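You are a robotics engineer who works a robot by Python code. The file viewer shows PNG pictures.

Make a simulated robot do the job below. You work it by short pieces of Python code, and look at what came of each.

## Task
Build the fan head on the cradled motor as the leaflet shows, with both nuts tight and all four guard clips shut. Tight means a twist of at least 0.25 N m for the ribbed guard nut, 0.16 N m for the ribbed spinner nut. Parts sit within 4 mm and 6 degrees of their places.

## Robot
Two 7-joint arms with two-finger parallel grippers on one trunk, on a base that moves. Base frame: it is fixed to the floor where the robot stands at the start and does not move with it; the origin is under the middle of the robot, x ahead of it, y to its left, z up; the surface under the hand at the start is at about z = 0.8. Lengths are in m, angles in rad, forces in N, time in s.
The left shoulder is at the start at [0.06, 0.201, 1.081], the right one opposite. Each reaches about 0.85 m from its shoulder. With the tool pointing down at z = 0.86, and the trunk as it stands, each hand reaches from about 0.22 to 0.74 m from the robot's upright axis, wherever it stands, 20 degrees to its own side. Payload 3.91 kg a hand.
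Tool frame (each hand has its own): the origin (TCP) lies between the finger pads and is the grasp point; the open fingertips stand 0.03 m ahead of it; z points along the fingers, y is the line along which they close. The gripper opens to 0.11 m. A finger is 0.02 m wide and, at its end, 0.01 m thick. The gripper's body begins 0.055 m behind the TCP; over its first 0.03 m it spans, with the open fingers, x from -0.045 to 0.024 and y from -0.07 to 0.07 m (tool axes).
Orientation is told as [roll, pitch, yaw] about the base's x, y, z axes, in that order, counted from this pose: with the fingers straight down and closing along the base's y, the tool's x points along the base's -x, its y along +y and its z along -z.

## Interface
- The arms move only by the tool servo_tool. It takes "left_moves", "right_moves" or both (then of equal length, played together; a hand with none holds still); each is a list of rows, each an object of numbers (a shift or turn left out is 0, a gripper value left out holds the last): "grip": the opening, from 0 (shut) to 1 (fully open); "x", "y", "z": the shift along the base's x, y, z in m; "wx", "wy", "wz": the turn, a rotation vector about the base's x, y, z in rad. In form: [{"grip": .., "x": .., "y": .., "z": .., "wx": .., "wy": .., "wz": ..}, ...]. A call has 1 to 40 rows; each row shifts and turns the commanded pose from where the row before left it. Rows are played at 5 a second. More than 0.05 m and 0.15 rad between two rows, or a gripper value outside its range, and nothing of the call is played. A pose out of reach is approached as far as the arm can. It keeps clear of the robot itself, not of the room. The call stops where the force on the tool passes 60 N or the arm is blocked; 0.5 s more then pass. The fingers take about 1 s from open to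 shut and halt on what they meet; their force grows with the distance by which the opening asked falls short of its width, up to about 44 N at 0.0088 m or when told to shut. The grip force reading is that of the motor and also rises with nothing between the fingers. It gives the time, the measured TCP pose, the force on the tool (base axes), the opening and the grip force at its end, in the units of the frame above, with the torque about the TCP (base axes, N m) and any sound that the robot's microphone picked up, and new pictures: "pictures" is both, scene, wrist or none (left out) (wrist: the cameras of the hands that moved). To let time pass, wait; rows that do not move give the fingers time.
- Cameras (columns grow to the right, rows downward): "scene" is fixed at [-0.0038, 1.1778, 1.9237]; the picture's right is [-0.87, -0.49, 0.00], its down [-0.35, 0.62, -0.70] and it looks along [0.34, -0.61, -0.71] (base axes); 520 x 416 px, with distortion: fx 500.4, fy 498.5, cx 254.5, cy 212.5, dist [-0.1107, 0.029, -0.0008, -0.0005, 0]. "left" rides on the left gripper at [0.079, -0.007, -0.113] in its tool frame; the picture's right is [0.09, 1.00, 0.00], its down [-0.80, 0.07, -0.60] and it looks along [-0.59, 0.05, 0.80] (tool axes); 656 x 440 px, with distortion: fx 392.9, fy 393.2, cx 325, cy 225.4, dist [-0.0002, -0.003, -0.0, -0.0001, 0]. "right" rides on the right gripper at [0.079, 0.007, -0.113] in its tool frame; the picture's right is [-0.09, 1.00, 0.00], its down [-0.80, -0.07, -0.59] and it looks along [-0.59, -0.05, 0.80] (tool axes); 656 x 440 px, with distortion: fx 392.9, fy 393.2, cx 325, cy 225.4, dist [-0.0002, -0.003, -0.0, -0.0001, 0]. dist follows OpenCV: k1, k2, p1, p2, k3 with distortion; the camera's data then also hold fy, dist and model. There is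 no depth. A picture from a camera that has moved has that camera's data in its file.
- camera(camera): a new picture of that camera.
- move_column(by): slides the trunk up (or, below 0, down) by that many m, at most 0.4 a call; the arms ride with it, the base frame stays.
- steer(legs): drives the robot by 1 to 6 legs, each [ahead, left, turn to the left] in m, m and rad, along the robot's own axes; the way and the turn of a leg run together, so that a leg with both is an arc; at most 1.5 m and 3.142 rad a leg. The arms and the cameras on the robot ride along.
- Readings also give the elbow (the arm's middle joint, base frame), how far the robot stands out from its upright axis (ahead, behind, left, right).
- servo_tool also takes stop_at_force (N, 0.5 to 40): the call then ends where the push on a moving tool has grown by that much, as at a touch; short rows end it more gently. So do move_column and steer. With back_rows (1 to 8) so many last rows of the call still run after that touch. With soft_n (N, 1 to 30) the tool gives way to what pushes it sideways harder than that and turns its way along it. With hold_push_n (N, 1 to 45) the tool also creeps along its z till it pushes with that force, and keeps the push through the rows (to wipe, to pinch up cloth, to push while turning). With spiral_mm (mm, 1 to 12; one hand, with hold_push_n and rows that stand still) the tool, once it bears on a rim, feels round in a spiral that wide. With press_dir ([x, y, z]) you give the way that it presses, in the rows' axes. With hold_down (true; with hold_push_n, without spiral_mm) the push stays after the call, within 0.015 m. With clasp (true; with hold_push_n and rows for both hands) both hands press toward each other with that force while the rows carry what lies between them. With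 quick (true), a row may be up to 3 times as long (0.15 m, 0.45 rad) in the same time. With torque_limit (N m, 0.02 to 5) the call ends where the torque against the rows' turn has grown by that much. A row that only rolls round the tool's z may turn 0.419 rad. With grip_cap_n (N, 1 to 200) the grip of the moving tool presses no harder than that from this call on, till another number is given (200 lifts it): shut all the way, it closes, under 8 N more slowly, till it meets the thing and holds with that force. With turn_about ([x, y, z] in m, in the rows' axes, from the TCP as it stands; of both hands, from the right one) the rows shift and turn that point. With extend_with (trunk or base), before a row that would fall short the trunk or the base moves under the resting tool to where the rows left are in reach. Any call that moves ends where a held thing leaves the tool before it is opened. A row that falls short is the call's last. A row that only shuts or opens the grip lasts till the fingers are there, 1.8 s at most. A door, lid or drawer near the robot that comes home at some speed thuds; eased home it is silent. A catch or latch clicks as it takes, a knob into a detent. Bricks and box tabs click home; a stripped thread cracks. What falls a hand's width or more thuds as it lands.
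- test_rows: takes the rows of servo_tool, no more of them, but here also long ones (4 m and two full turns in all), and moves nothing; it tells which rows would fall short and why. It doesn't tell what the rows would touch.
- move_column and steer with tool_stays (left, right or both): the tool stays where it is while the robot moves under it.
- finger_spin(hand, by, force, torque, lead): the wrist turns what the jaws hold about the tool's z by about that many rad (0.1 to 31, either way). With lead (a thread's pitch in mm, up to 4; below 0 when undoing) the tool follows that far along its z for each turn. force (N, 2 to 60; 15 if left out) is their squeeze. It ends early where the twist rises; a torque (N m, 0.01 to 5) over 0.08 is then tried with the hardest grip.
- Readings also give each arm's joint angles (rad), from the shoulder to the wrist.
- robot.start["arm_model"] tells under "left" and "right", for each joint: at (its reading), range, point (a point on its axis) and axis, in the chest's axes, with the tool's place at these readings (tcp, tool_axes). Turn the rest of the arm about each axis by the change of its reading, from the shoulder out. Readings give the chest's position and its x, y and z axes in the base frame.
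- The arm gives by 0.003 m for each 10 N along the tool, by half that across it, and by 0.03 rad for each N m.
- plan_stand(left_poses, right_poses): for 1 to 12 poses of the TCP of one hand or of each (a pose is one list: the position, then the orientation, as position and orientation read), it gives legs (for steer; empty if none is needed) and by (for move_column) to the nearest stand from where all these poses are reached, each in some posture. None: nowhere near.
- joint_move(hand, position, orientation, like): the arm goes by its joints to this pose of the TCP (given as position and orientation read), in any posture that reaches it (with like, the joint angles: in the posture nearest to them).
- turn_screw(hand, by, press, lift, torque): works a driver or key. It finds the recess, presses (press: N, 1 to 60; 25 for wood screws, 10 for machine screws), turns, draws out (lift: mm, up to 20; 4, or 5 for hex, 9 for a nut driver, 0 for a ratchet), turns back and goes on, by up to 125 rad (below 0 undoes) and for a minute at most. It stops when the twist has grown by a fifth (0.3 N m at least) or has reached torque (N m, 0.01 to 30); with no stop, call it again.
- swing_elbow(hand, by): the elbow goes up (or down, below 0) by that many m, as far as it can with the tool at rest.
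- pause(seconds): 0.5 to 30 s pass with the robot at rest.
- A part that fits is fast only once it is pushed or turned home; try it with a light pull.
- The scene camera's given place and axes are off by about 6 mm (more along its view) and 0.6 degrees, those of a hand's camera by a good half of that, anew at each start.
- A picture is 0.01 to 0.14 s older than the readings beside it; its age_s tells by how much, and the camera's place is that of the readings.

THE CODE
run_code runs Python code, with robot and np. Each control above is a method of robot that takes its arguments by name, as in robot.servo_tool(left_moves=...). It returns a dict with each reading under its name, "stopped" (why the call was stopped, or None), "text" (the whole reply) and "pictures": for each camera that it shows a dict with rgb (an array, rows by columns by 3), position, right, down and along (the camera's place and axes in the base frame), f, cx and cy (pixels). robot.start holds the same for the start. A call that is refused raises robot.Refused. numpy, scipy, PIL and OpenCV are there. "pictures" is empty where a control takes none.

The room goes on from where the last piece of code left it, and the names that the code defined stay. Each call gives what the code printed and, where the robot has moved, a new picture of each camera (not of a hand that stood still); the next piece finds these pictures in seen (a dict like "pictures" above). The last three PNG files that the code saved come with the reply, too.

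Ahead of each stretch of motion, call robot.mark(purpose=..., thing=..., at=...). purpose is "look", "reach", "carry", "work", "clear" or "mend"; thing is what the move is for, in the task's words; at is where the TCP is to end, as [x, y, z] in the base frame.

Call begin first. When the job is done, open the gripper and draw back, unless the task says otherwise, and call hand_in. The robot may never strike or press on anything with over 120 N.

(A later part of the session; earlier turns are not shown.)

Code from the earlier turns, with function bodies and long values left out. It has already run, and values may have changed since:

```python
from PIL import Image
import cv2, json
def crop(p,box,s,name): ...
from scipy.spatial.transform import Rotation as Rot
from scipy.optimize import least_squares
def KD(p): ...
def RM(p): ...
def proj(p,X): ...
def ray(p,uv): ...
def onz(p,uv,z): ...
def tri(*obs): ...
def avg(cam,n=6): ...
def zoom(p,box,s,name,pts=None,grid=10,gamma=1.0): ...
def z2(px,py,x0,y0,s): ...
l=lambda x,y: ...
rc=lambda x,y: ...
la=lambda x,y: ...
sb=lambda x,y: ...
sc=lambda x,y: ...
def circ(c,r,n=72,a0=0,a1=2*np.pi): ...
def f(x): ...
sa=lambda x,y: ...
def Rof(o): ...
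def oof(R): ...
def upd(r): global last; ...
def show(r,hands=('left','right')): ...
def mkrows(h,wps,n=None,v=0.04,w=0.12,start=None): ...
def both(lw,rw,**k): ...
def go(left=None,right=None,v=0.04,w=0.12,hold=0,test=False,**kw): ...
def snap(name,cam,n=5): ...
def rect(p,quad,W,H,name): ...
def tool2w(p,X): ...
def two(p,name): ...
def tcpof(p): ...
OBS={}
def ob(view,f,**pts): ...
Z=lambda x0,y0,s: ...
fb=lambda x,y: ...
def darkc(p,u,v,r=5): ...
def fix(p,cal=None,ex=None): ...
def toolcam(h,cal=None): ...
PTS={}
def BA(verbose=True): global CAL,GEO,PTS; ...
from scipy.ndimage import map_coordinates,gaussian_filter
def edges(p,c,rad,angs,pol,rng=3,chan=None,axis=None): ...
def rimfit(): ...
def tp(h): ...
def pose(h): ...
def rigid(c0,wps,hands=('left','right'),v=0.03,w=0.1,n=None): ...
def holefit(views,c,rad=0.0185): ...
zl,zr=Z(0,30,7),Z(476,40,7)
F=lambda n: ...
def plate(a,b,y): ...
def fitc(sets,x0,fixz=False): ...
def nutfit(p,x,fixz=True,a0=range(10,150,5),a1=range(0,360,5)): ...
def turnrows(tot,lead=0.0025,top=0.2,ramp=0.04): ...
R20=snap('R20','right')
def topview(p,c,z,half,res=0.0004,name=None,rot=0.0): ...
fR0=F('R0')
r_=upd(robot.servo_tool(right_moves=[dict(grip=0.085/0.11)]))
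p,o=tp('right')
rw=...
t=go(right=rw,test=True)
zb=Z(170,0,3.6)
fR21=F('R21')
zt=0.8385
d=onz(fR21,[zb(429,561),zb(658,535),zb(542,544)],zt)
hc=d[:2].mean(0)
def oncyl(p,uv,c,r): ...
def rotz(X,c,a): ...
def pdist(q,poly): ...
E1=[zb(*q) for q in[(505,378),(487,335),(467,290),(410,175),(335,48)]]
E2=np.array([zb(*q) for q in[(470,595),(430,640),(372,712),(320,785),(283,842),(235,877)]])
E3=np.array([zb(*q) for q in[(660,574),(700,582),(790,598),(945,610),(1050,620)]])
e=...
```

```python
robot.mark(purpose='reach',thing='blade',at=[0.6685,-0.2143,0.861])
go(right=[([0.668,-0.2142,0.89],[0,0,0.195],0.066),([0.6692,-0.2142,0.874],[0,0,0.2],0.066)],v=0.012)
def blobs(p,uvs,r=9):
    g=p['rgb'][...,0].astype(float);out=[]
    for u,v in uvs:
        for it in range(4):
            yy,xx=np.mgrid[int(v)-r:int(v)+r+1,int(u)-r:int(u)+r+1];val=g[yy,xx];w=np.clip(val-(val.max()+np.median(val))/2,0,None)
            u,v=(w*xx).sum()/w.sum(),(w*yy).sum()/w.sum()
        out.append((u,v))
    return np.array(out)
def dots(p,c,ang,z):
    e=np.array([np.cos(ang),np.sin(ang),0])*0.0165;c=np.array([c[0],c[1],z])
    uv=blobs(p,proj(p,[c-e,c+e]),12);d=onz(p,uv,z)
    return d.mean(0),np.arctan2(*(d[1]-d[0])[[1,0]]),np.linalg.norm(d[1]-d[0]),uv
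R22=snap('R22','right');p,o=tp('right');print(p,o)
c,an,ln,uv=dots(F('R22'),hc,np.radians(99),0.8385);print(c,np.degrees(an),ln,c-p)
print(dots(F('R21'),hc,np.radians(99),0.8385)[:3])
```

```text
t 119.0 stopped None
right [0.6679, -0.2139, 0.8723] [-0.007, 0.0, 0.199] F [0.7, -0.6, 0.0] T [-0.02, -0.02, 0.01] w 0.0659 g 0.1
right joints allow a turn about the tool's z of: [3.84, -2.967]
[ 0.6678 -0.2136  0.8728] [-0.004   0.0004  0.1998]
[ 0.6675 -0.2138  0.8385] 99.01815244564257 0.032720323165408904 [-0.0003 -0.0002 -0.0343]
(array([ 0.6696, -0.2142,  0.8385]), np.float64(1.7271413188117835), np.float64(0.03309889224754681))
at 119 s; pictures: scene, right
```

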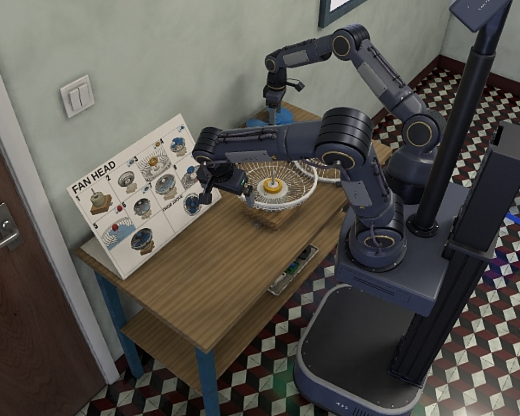

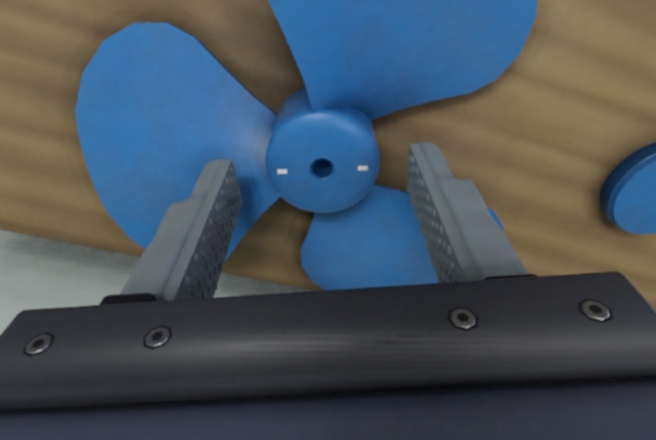

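```python
r_=upd(robot.servo_tool(right_moves=[dict(z=-0.004),dict(z=-0.004),dict(z=-0.003),dict(z=-0.0015)],stop_at_force=2.5));show(r_,['right'])
R23=snap('R23','right');p,o=tp('right');c,an,ln,uv=dots(F('R23'),hc,np.radians(99),0.8385);print(p,c-p,np.degrees(an),ln)
if abs(r_['right_contact_force'][2])<2 and np.linalg.norm((c-p)[:2])<0.0025 and p[2]<0.863:
    r_=upd(robot.servo_tool(right_moves=[dict(grip=0.25)],grip_cap_n=35));show(r_,['right'])
    R24=snap('R24','right');p,o=tp('right');c,an,ln,uv=dots(F('R24'),hc,np.radians(99),0.8385);print(p,o,c-p,np.degrees(an),ln,uv)
```

```text
t 120.1 stopped None
right [0.6663, -0.2147, 0.8603] [-0.007, 0.0, 0.199] F [-0.1, 0.4, -0.2] T [0.0, 0.0, 0.04] w 0.0659 g 0.0
right joints allow a turn about the tool's z of: [3.84, -2.967]
[ 0.6679 -0.214   0.8599] [ 0.0003 -0.0007 -0.0214] 99.08581549028857 0.032654258769846047
t 121.4 stopped None
right [0.6664, -0.2149, 0.8608] [-0.003, -0.003, 0.199] F [0.3, 0.3, 0.0] T [-0.01, 0.03, 0.0] w 0.0465 g 34.2
right joints allow a turn about the tool's z of: [3.84, -2.967]
[ 0.6683 -0.2141  0.8597] [-0.0035 -0.0059  0.2003] [ 0.0003  0.0002 -0.0212] 98.94279226689257 0.03242052173414487 [[279.9387 188.3917]
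 [364.9292 185.0246]]
at 121 s; pictures: scene, right
```

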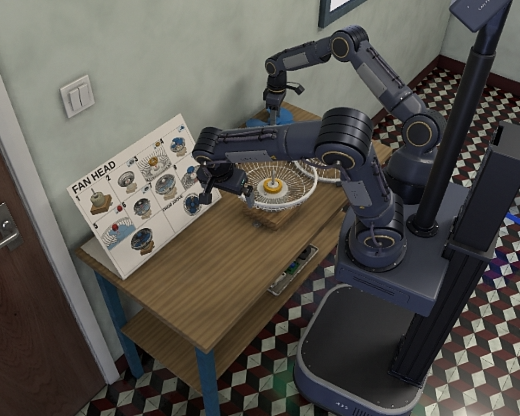

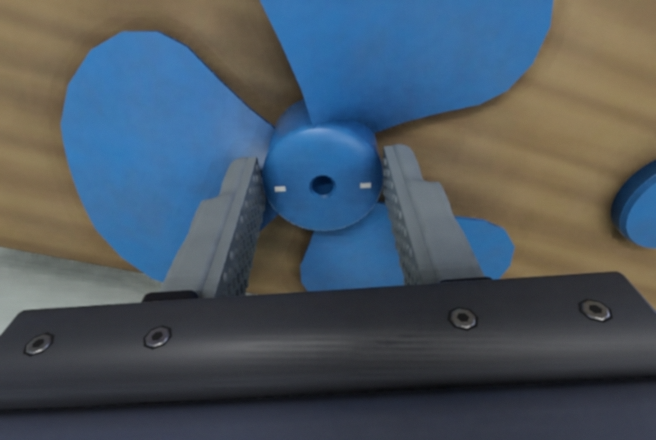

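```python
q=onz(F('R19'),[Z(220,60,5)(386,594),Z(220,60,5)(634,677)],0.923);print('xpin',np.degrees(np.arctan2(*(q[0]-q[1])[[1,0]])))
q=onz(F('R18'),[Z(220,60,5)(416,553),Z(220,60,5)(610,700)],0.923);print('xpin',np.degrees(np.arctan2(*(q[1]-q[0])[[1,0]])))
M=np.array([0.4742,0.1822])
rw=[([0.664,-0.208,0.91],[0,0,0.19],None),([0.62,-0.12,1.025],[0,0,0.12],None),([0.54,0.05,1.058],[0,0,-0.02],None),([M[0]+0.002,M[1]-0.004,1.056],[0,0,-0.1075],None),([M[0],M[1],1.043],[0,0,-0.1075],None)]
t=go(right=rw,v=0.035,test=True)
if 'short' not in t:
    robot.mark(purpose='carry',thing='blade',at=[M[0],M[1],0.98])
    go(right=rw,v=0.035)
    R25=snap('R25','right');L25=snap('L25','left');p,o=tp('right');c,an,ln,uv=dots(F('R25'),p,np.radians(81.3),p[2]-0.0212);print(p,o,c-p,np.degrees(an),ln,uv)
    zoom(L25,(140,130,430,290),4.5,'b.png')
```

```text
xpin 81.73384617792433
xpin 82.13995935273473
17 every row is in reach
t 125.3 stopped None
right [0.4723, 0.181, 1.0449] [0.003, 0.006, -0.108] F [-0.7, 0.1, -0.9] T [0.04, -0.01, -0.01] w 0.0461 g 34.4
right joints allow a turn about the tool's z of: [2.967, -4.363]
[0.474  0.1818 1.0445] [ 0.0021  0.0053 -0.1084] [ 0.0001  0.0002 -0.0212] 81.09631667929222 0.03221450719833002 [[280.0716 188.4039]
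 [364.5239 185.0479]]
at 125 s; pictures: scene, right, b.png
```

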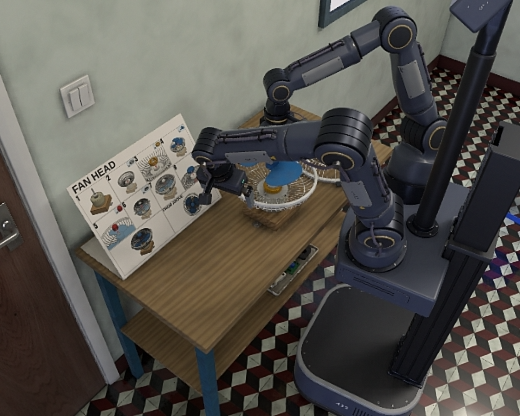

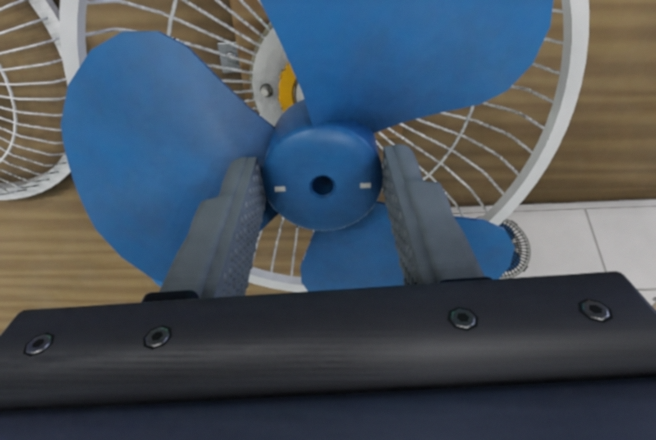

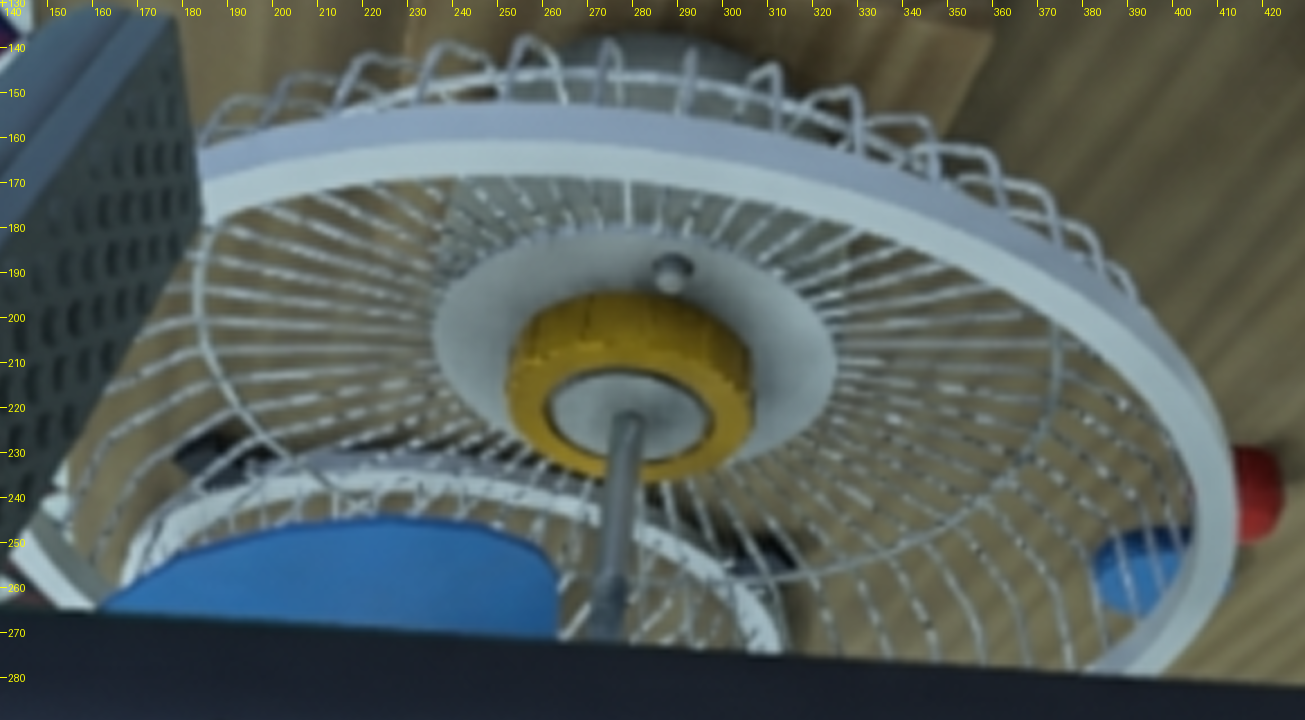

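```python
fR25=F('R25');x=np.array([0.474,0.1822,0.9545,0.1302,0.1223])
for it in range(3):
    sets=[(fR25,edges(fR25,x[:3],x[3],list(range(55,104,2))+list(range(4,14,2)),1,6),0),(fR25,edges(fR25,x[:3],x[3],range(-104,-92,2),1,4),0)]
    x,sd,md=fitc(sets,x)
print(x,sd,md,[len(s[1]) for s in sets])
zoom(fR25,(40,0,620,300),2.4,'a.png',pts=proj(fR25,np.r_[circ(x[:3],x[3]),circ(x[:3],x[4])]),grid=20)
zoom(fR25,(240,50,320,130),10,'b.png',pts=proj(fR25,np.r_[circ([x[0],x[1],0.900],0.046),circ([x[0],x[1],0.9145],0.027)]))
```

```text
[0.3999 0.1974 1.1532 0.     0.1223] 1.266888161385553e-07 5.556065505404414e-08 [30, 0]
at 125 s; pictures: a.png, b.png
```

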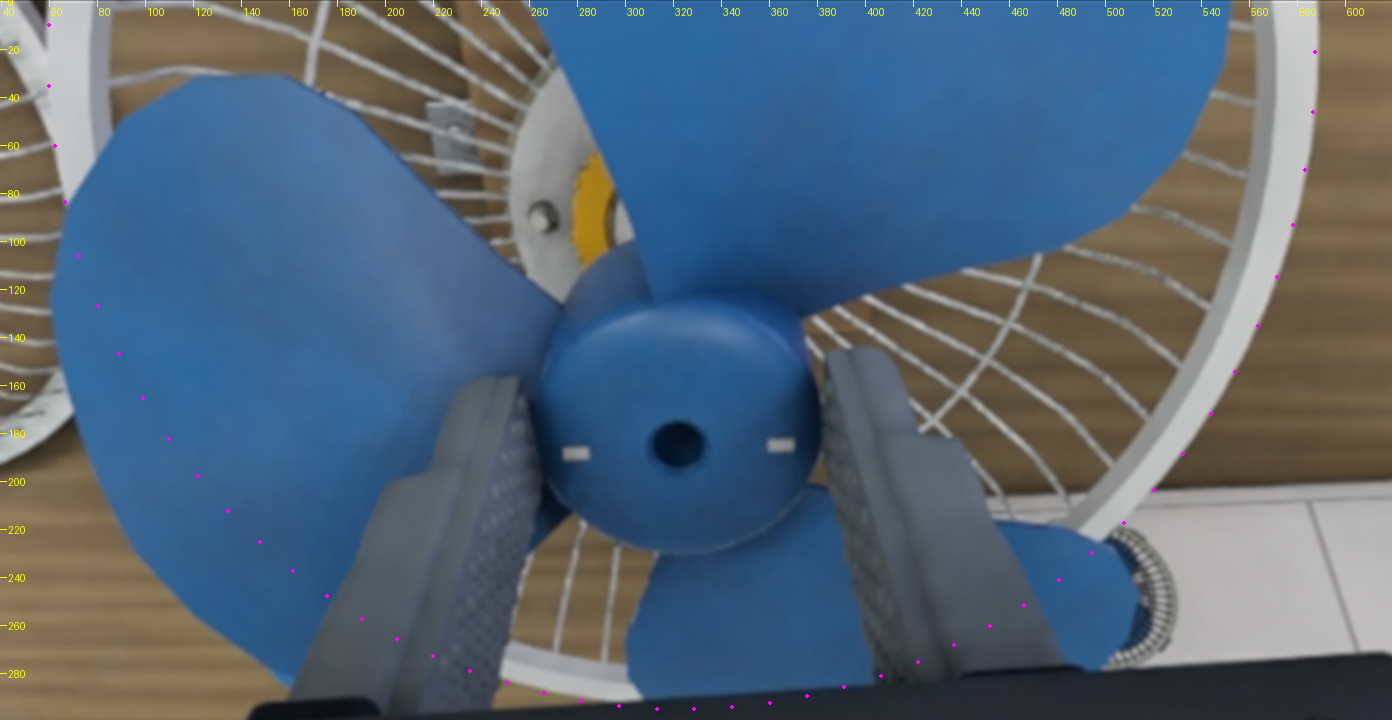

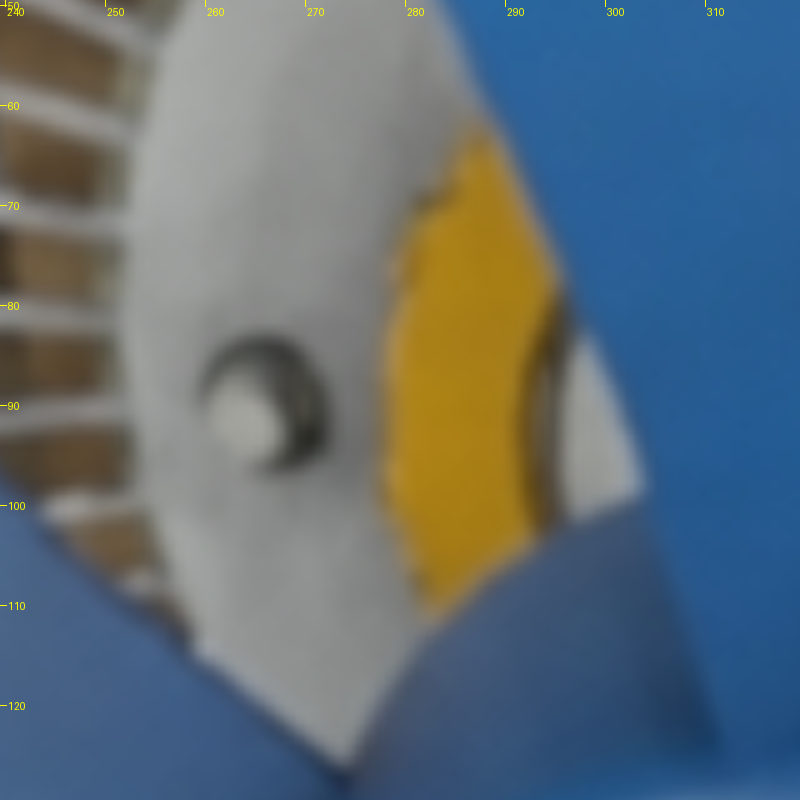

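```python
def fitknown(sets,x0):
    """sets: (p,uv,radius,dz); solve centre x,y,z"""
    f=lambda x:np.concatenate([np.linalg.norm(onz(p,uv,x[2]+dz)[:,:2]-x[:2],axis=1)-r for p,uv,r,dz in sets if len(uv)])*1000
    s=least_squares(f,x0,loss='soft_l1',f_scale=0.3,x_scale=0.001);return s.x,np.std(s.fun),np.median(np.abs(s.fun))
za=Z(40,0,2.4);x=np.array([0.474,0.1822,0.9545])
for it in range(2):
    sets=[(fR25,edges(fR25,x,0.1302,list(range(45,104,2))+list(range(-17,-8,2)),1,6),0.1302,0),(fR25,edges(fR25,x,0.1223,list(range(50,104,2))+list(range(-120,-104,2)),-1,3),0.1223,0),(fR25,[za(47,10),za(48,50)],0.1302,0)]
    x,sd,md=fitknown(sets,x);print(x,sd,md,[len(s[1]) for s in sets])
zoom(fR25,(40,0,620,300),2.4,'a.png',pts=proj(fR25,np.r_[circ(x[:3],0.1302),circ(x[:3],0.1223)]),grid=20)
pr_=onz(fR25,[Z(240,50,10)(245,417)],0.9055)[0];print('pin',pr_,'axis from pin',pr_[:2]+0.0372*np.array([np.cos(1.419),np.sin(1.419)]))
# check of the same method in the view with the shaft visible
f20=F('R20');pp=onz(f20,[Z(220,60,5)(783,148)],0.9055)[0];print('R20 pin',pp,'shaft',onz(f20,[Z(220,60,5)(496,1106)],0.9712),tcpof(R20)[0],nutfit(f20,[0.4745,0.1824,0.9135,0.0277,0.0185],a0=range(-120,0,5),a1=range(30,220,5)))
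```

```text
[0.4741 0.184  0.9514] 0.46422837424318636 0.11514518780172955 [32, 27, 2]
[0.4737 0.1836 0.952 ] 0.6604785722698883 0.16384047068167262 [33, 31, 2]
pin [0.4669 0.1464 0.9055] axis from pin [0.4726 0.1831]
R20 pin [0.4791 0.2203 0.9055] shaft [[0.4732 0.1864 0.9712]] [0.4748 0.1824 0.9373] (array([0.4737, 0.1842, 0.9135, 0.0273, 0.0186]), np.float64(0.43128119756954647))
at 125 s; pictures: a.png
```

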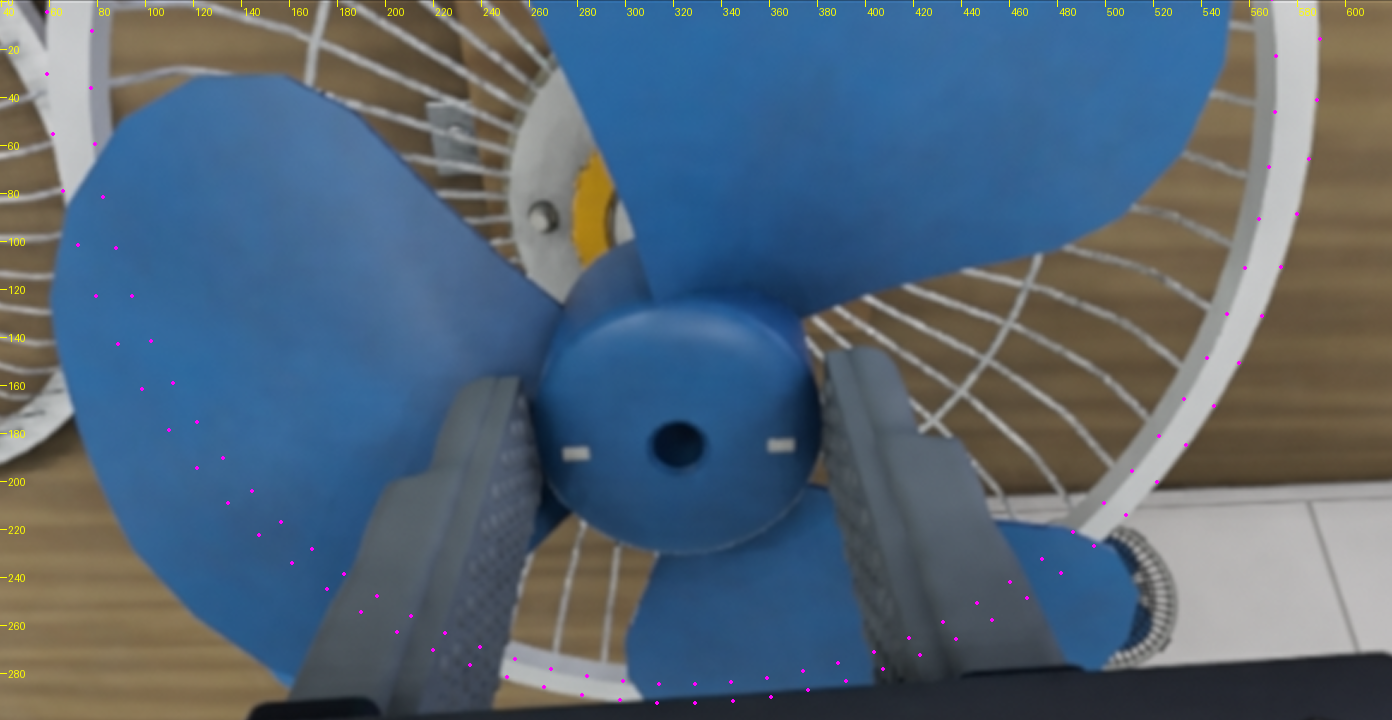

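```python
rows=[dict(x=-0.0012,y=0.0013,z=-0.004,wx=-0.004,wy=-0.007,wz=0.005),dict(z=-0.004),dict(z=-0.003)]+[dict(z=-0.002)]*4+[dict(z=-0.005)]*11
r_=upd(robot.servo_tool(right_moves=rows,stop_at_force=4));show(r_,['right'])
R26=snap('R26','right');L26=snap('L26','left');p,o=tp('right');c,an,ln,uv=dots(F('R26'),p,np.radians(81.3),p[2]-0.0212);print(p,o,c-p,np.degrees(an),ln,uv)
zoom(L26,(140,130,430,290),4.5,'b.png')
```

```text
t 127.8 stopped stopped in row 10 (right hand): the force on the tool changed by as much as was asked; the commanded pose now lies on the row's line, as far along as the tool got
right [0.4716, 0.1838, 1.0211] [-0.006, 0.003, -0.109] F [-1.2, -1.1, -0.1] T [-0.04, 0.05, 0.0] w 0.0461 g 33.9
right joints allow a turn about the tool's z of: [2.967, -4.363] | stopped in row 10 (right hand): the force on the tool changed by as much as was asked; the commanded pose now lies on the row's line, as far along as the tool got
[0.4728 0.1843 1.0219] [-0.0076  0.0003 -0.1084] [ 0.0002  0.     -0.0212] 81.38386231491434 0.03220316340441463 [[280.1555 188.3781]
 [364.5589 185.0631]]
at 128 s; pictures: scene, right, b.png
```

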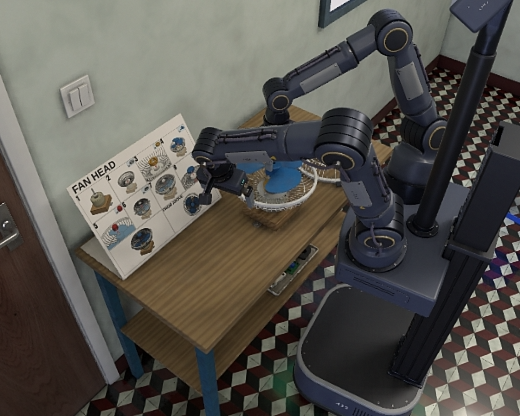

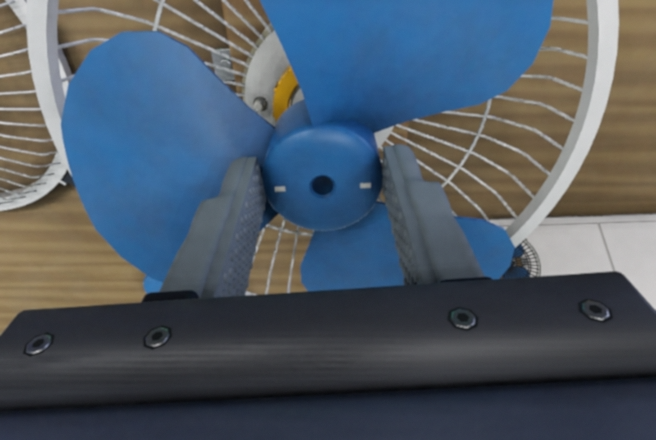

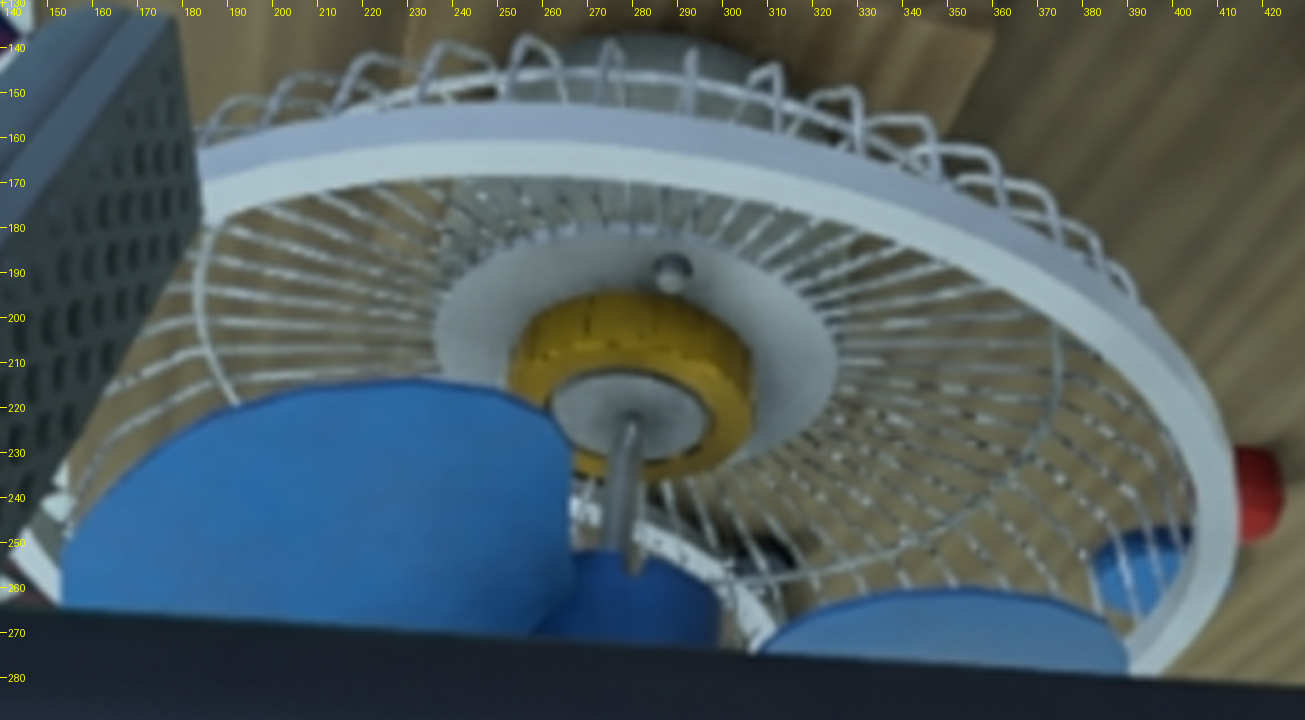

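```python
rows=[dict(x=-0.0003,y=-0.0005,z=-0.002,wx=0.003)]+[dict(z=-0.003)]*2+[dict(z=-0.005)]*6+[dict(z=-0.003)]*4
r_=upd(robot.servo_tool(right_moves=rows,stop_at_force=8));show(r_,['right'])
R27=snap('R27','right');L27=snap('L27','left');p,o=tp('right');c,an,ln,uv=dots(F('R27'),p,np.radians(81.3),p[2]-0.0212);print(p,o,c-p,np.degrees(an),ln,uv)
zoom(L27,(200,160,370,280),7,'b.png')
```

```text
t 130.8 stopped stopped in row 13 (right hand): the force on the tool changed by as much as was asked; the commanded pose now lies on the row's line, as far along as the tool got
right [0.4719, 0.1824, 0.9782] [0.001, 0.003, -0.105] F [-0.8, -1.8, -1.4] T [-0.07, 0.02, 0.01] w 0.0461 g 34.7
right joints allow a turn about the tool's z of: [2.967, -4.363] | stopped in row 13 (right hand): the force on the tool changed by as much as was asked; the commanded pose now lies on the row's line, as far along as the tool got
[0.4731 0.1827 0.9776] [-0.0002 -0.0013 -0.1074] [ 0.0002  0.0002 -0.0212] 81.22461862174276 0.03226541857710478 [[280.0682 188.4228]
 [364.6468 185.0528]]
at 131 s; pictures: scene, right, b.png
```

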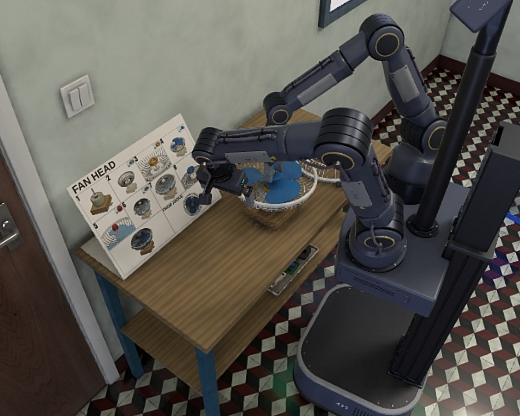

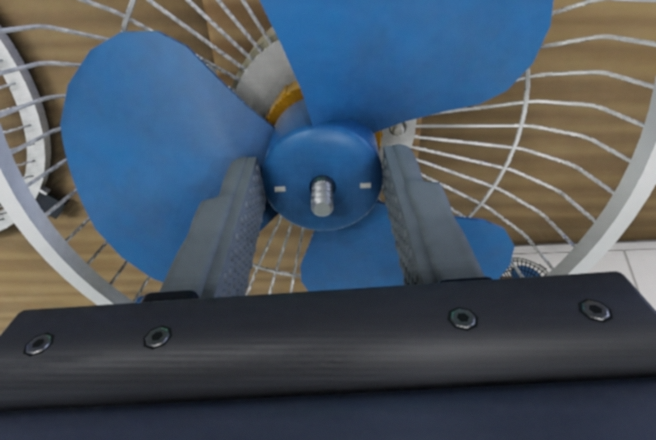

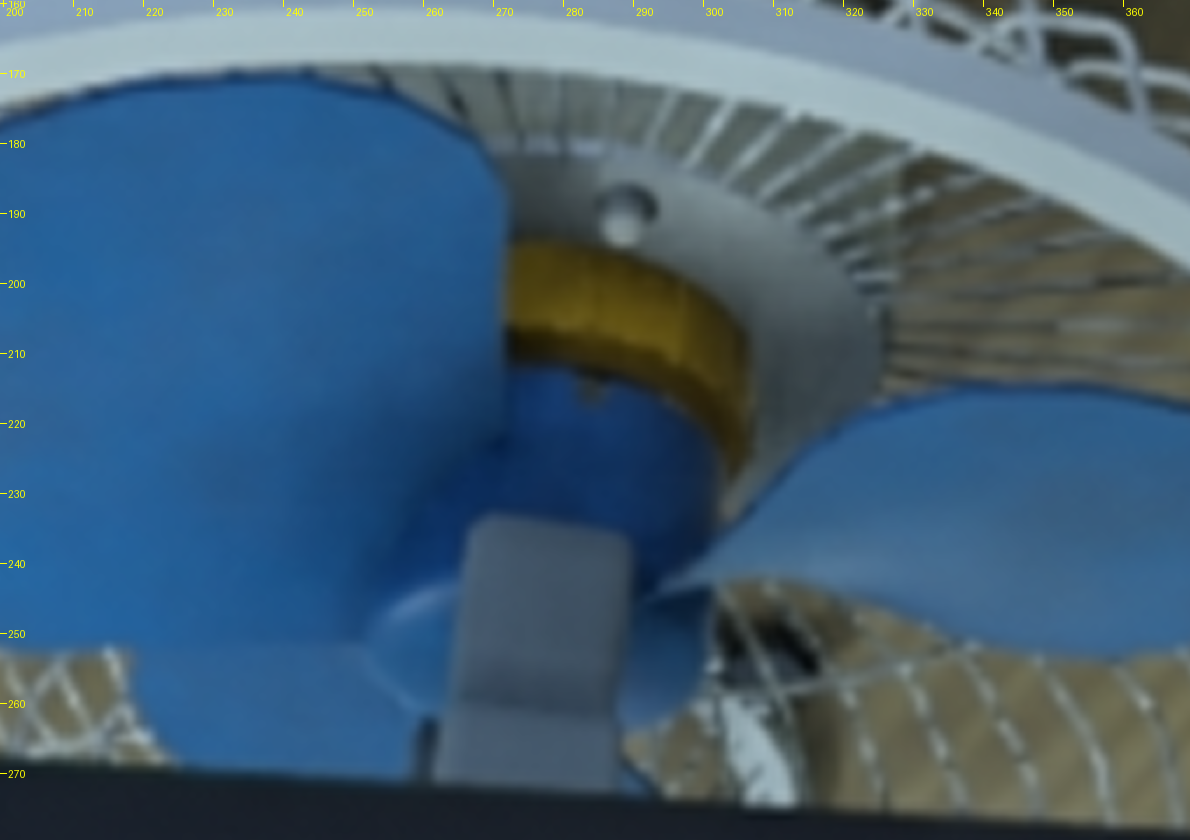

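```python
robot.mark(purpose='work',thing='blade',at=[0.473,0.1825,0.977])
r_=upd(robot.servo_tool(right_moves=[dict(z=-0.002),dict(z=-0.002),dict(x=0.0),dict(x=0.0)]));show(r_,['right']);print(tp('right'))
R28=snap('R28','right',12)
def unwrap(v,topuv,r=0.0042):
    p=F(v);c=onz(p,[topuv],0.9712)[0];a0=np.arctan2(*(p['position']-c)[[1,0]])
    th=a0+np.radians(np.linspace(-80,80,200));zz=np.linspace(0.972,0.954,300)
    T,ZZ=np.meshgrid(th,zz);X=np.c_[c[0]+r*np.cos(T.ravel()),c[1]+r*np.sin(T.ravel()),ZZ.ravel()]
    uv=proj(p,X).astype(np.float32).reshape(300,200,2);g=cv2.remap(p['rgb'].astype(np.float32).mean(2),uv[...,0],uv[...,1],cv2.INTER_CUBIC)
    h=g-gaussian_filter(g,(20,0));h=h/(gaussian_filter(np.abs(h),(40,8))+1e-3)
    return np.r_[np.clip(g*1.3,0,255),np.clip(128+50*h,0,255)].astype(np.uint8)
z5=Z(220,60,5)
ims=[unwrap('R15',z5(481,806)),unwrap('R16',z5(510,1042)),unwrap('R18',z5(513,1045)),unwrap('R19',z5(507,1062)),unwrap('R20',z5(496,1106)),unwrap('L6',zl(119,686)),unwrap('R6',zr(1138,658))]
Image.fromarray(np.concatenate(ims,1)).save('a.png')
zoom(R28,(295,165,350,225),16,'b.png')
```

```text
t 131.6 stopped None
right [0.4719, 0.1825, 0.9781] [0.0, 0.002, -0.107] F [-1.3, -1.7, 9.3] T [-0.25, 0.09, -0.01] w 0.0461 g 34.7
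right joints allow a turn about the tool's z of: [2.967, -4.363]
(array([0.4731, 0.1827, 0.9776]), array([-0.0018, -0.002 , -0.1077]))
at 132 s; pictures: scene, a.png, b.png
```

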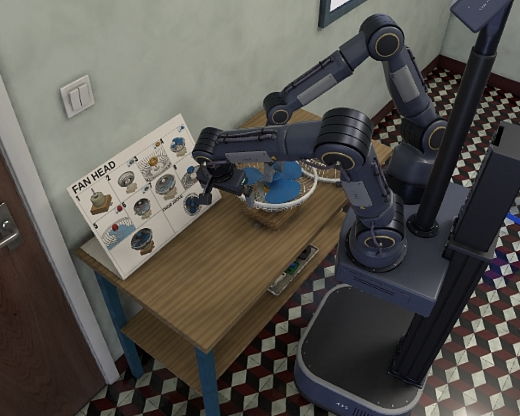

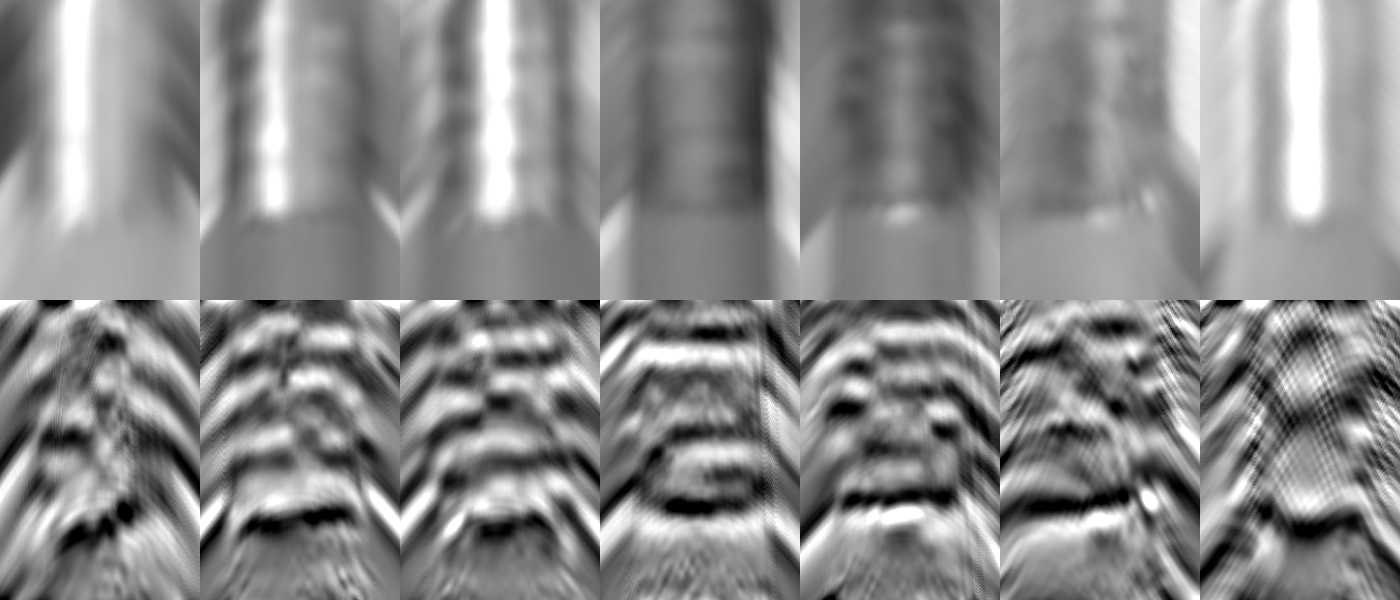

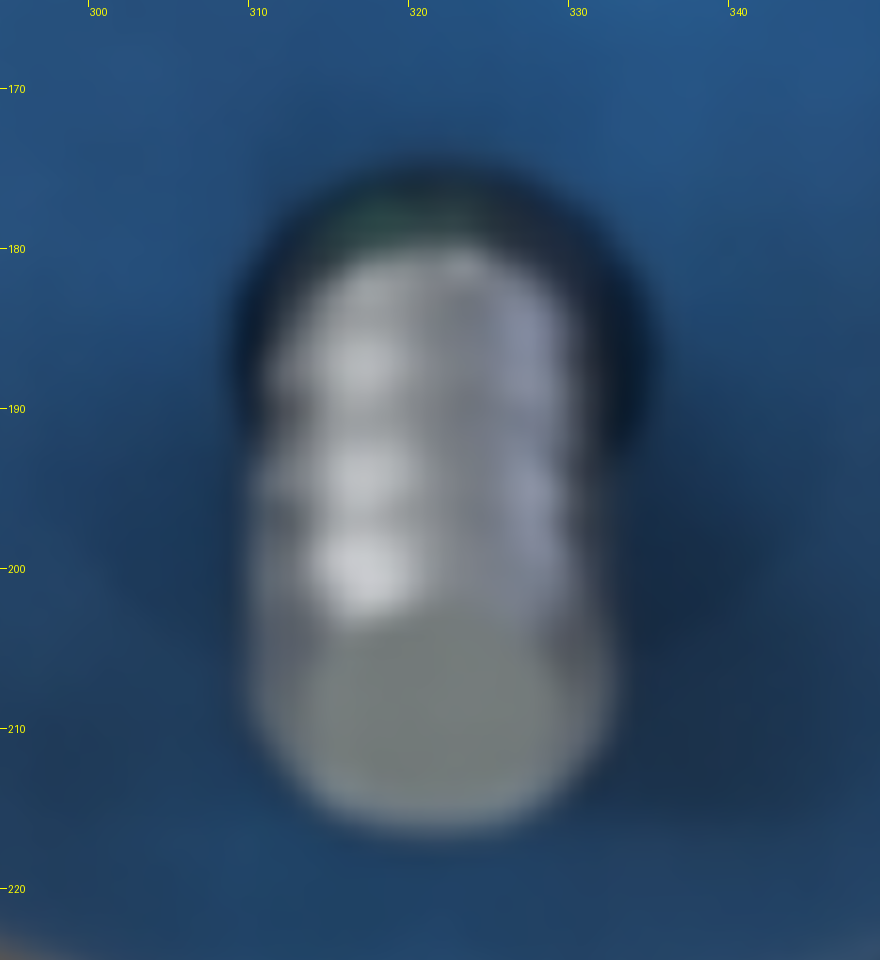

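```python
RN,e=tri((F('R0'),rc(888,794)),(F('R1'),Z(40,0,3.6)(1003,729)),(F('R2'),Z(0,130,4)(928,523)),(F('S0'),sc(254,416)));print(RN,e)
robot.mark(purpose='clear',thing='blade',at=[0.473,0.183,1.02])
r_=upd(robot.servo_tool(right_moves=[dict(grip=0.07/0.11,z=0.002)]));show(r_,['right'])
p,o=tp('right')
robot.mark(purpose='reach',thing='ribbed spinner nut',at=[RN[0],RN[1],0.838])
rw=[([p[0],p[1],1.01],[0,0,-0.1],None),([p[0]+0.025,p[1]-0.018,1.035],[0,0,0.1],None),([0.60,0.075,1.025],[0,0,0.75],None),([RN[0]-0.008,RN[1]+0.002,0.95],[0,0,1.3],None),([RN[0],RN[1]-0.003,0.885],[0,0,1.4],None)]
t=go(right=rw,test=True,v=0.035)
if 'short' not in t and r_['right_gripper_width']>0.058:
    go(right=rw,v=0.035)
    R29=snap('R29','right');L29=snap('L29','left');print(tp('right'))
    zoom(R29,(270,80,390,200),8,'a.png');zoom(L29,(140,130,430,290),4.5,'b.png')
```

```text
[0.6812 0.0258 0.8139] [array([-0.4,  0.5]), array([ 0.2, -0.8]), array([0.1, 0.8]), array([0.1, 0.1])]
t 133.0 stopped None
right [0.4711, 0.1841, 0.9742] [-0.001, 0.002, -0.107] F [0.3, 0.5, 0.3] T [0.02, 0.0, -0.01] w 0.0699 g 0.0
right joints allow a turn about the tool's z of: [2.967, -4.363]
16 every row is in reach
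t 136.6 stopped None
right [0.6786, 0.02, 0.8841] [0.008, -0.002, 1.405] F [-0.3, 0.7, -0.7] T [0.01, 0.02, 0.01] w 0.0699 g 0.1
right joints allow a turn about the tool's z of: [4.538, -2.094]
(array([0.6802, 0.0208, 0.8834]), array([ 0.007 , -0.0056,  1.4036]))
at 137 s; pictures: scene, right, a.png, b.png
```

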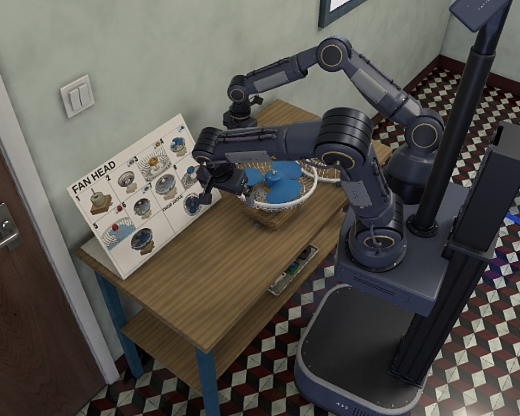

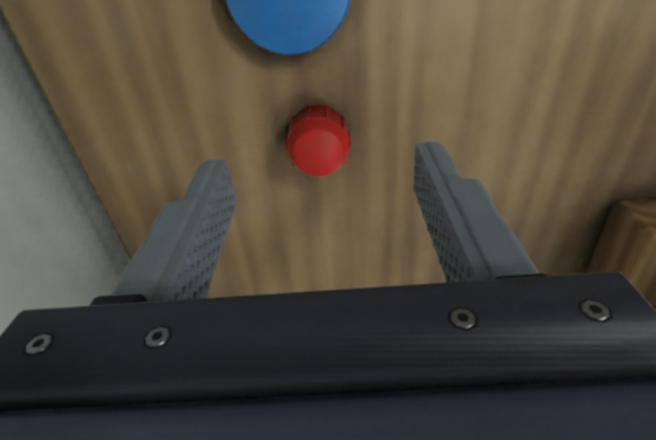

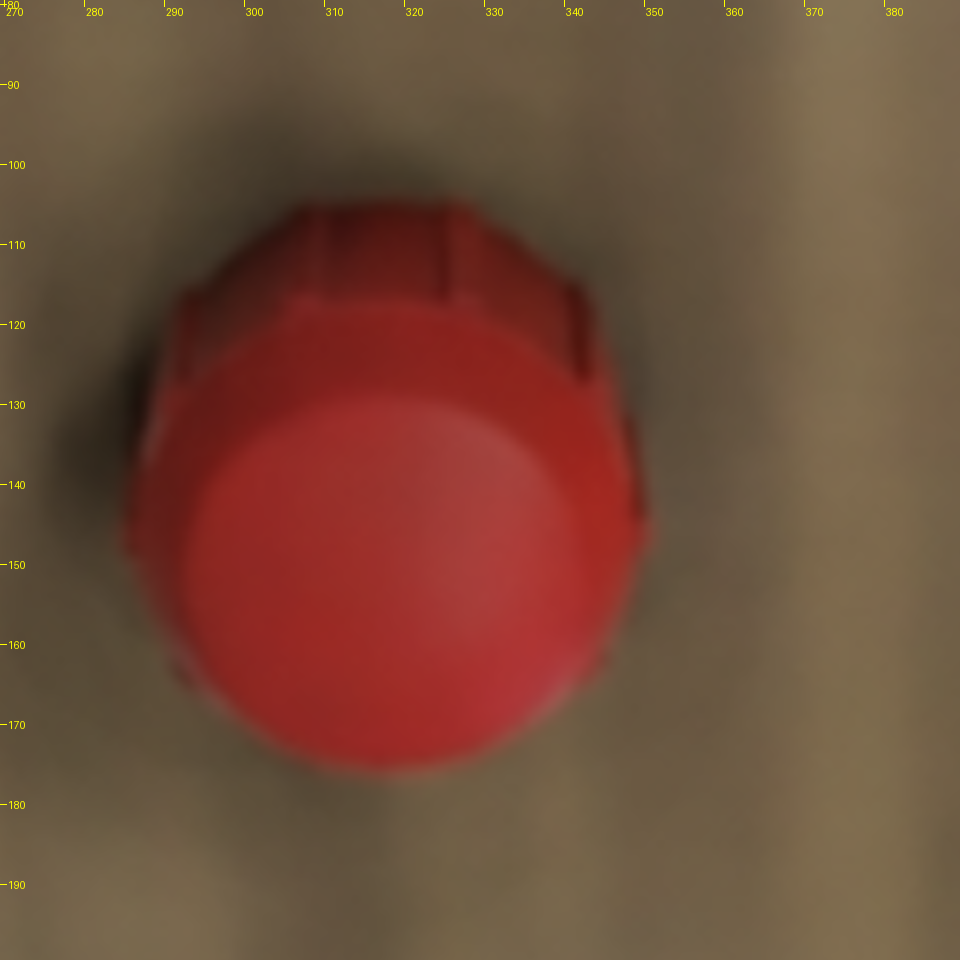

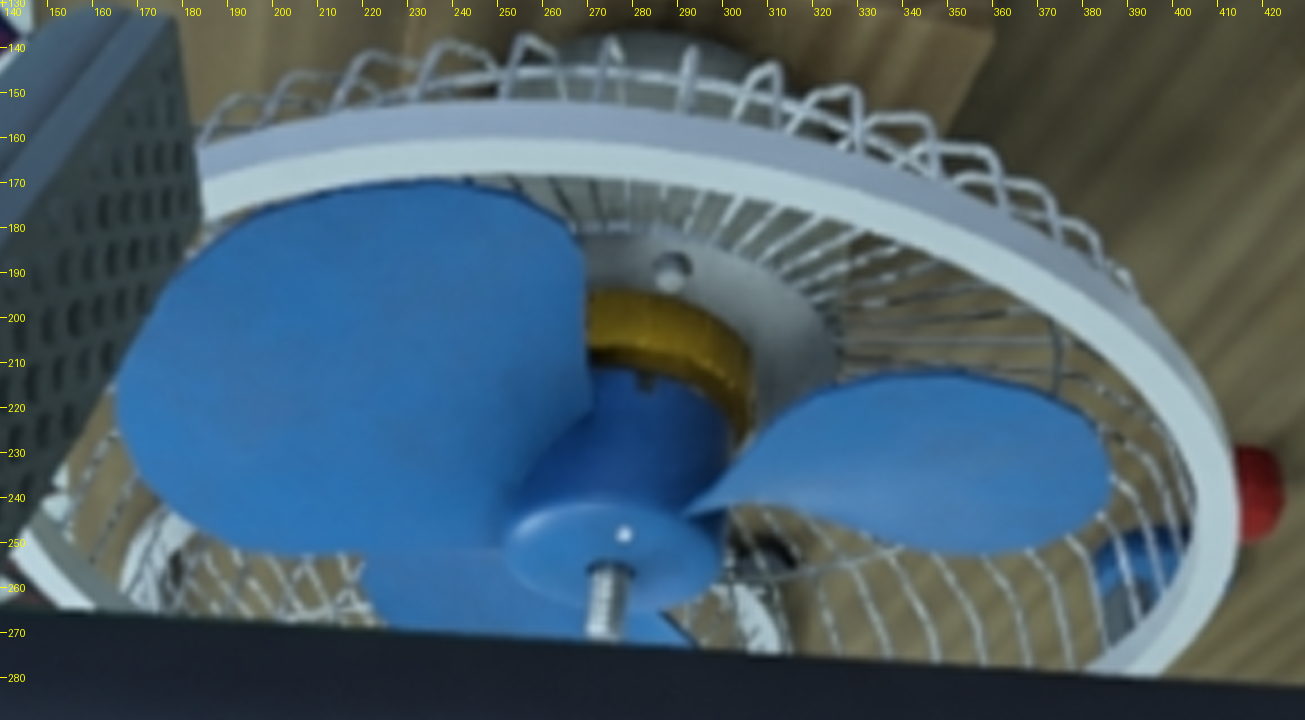

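```python
zn=Z(270,80,8);fR29=F('R29');p,o=tp('right')
topr=[zn(*q) for q in[(305,300),(460,300),(598,392),(652,530),(603,672),(178,675),(122,542),(168,395)]]
botr=[zn(*q) for q in[(310,205),(457,205),(585,287),(183,290)]]
for zt in(0.816,0.818,0.820,0.822):
    x,sd,md=fitc([(fR29,topr,0)],[0.681,0.0255,zt,0.015],fixz=True)
    print(x,sd,np.linalg.norm(onz(fR29,botr,0.8015)[:,:2]-x[:2],axis=1))
RC=(1,-1.0,-0.3)
dome=[zn(*q) for q in[(385,395),(270,430),(200,510),(188,600),(240,705),(390,770),(530,715),(588,600),(560,480),(480,412)]]
for zt in(0.824,0.826,0.828):print(fitc([(fR29,dome,0)],[0.681,0.0255,zt,0.011],fixz=True))
print(p)
```

```text
[0.6832 0.0261 0.816  0.0159] 0.09378494044760032 [0.0164 0.0163 0.0162 0.0163]
[0.6829 0.0252 0.818  0.0157] 0.09271460321599809 [0.0155 0.0154 0.0156 0.0158]
[0.6827 0.0243 0.82   0.0155] 0.09164431195844819 [0.0146 0.0144 0.015  0.0152]
[0.6824 0.0234 0.822  0.0154] 0.09057406474171968 [0.0137 0.0135 0.0145 0.0148]
(array([0.6828, 0.0252, 0.824 , 0.0118]), np.float64(0.10555577777178943), np.float64(0.0329924572604369))
(array([0.6825, 0.0242, 0.826 , 0.0117]), np.float64(0.10428972487743349), np.float64(0.032604132250339465))
(array([0.6822, 0.0233, 0.828 , 0.0116]), np.float64(0.10302389435163065), np.float64(0.03221565142544694))
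[0.6802 0.0208 0.8834]
at 137 s; pictures: none, as the robot has not moved
```

```python
def redfit(p,c,zb):
    # silhouette of the ribbed body's sides and far dome edge
    x=np.array([c[0],c[1],zb+0.0225,0.0118]);yaw=oof(tcpof(p)[1])[2];a=np.degrees(yaw)
    for it in range(3):
        uv=edges(p,x[:3],0.0118,np.arange(a-25,a+26,5),1,6,RC);uv2=edges(p,x[:3],0.0118,np.arange(a+110,a+251,7),1,3,(1,1,1))
        x,sd,md=fitc([(p,uv,0),(p,uv2,0)],x,fixz=True)
    return x,sd
print(redfit(fR29,[0.6829,0.0253],0.8015))
rows=[dict(x=0.001,y=0.002,z=-0.006,wx=-0.004,wy=0.003),dict(x=0.0012,y=0.0022,z=-0.010,wx=-0.003,wy=0.002),dict(z=-0.010),dict(z=-0.009),dict(z=-0.007),dict(z=-0.005)]
r_=upd(robot.servo_tool(right_moves=rows));show(r_,['right'])
R30=snap('R30','right');p,o=tp('right');x,sd=redfit(F('R30'),p,0.8015);print(p,o,x,sd,x[:2]-p[:2])
zoom(R30,(260,110,390,230),8,'a.png',pts=proj(F('R30'),np.r_[circ(x[:3],x[3],24),circ([x[0],x[1],0.8178],0.0157,24),circ([x[0],x[1],0.8015],0.0157,24)]))
```

```text
(array([0.6831, 0.0253, 0.824 , 0.0119]), np.float64(0.060307509933686373))
t 138.3 stopped None
right [0.6809, 0.025, 0.8374] [0.009, 0.009, 1.403] F [0.6, 0.5, -0.1] T [0.0, 0.0, -0.01] w 0.0699 g 0.0
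right joints allow a turn about the tool's z of: [4.538, -2.094]
[0.6826 0.0246 0.8378] [0.0107 0.0078 1.4036] [0.6828 0.0251 0.824  0.012 ] 0.079960413423927 [0.0002 0.0005]
at 138 s; pictures: scene, right, a.png
```

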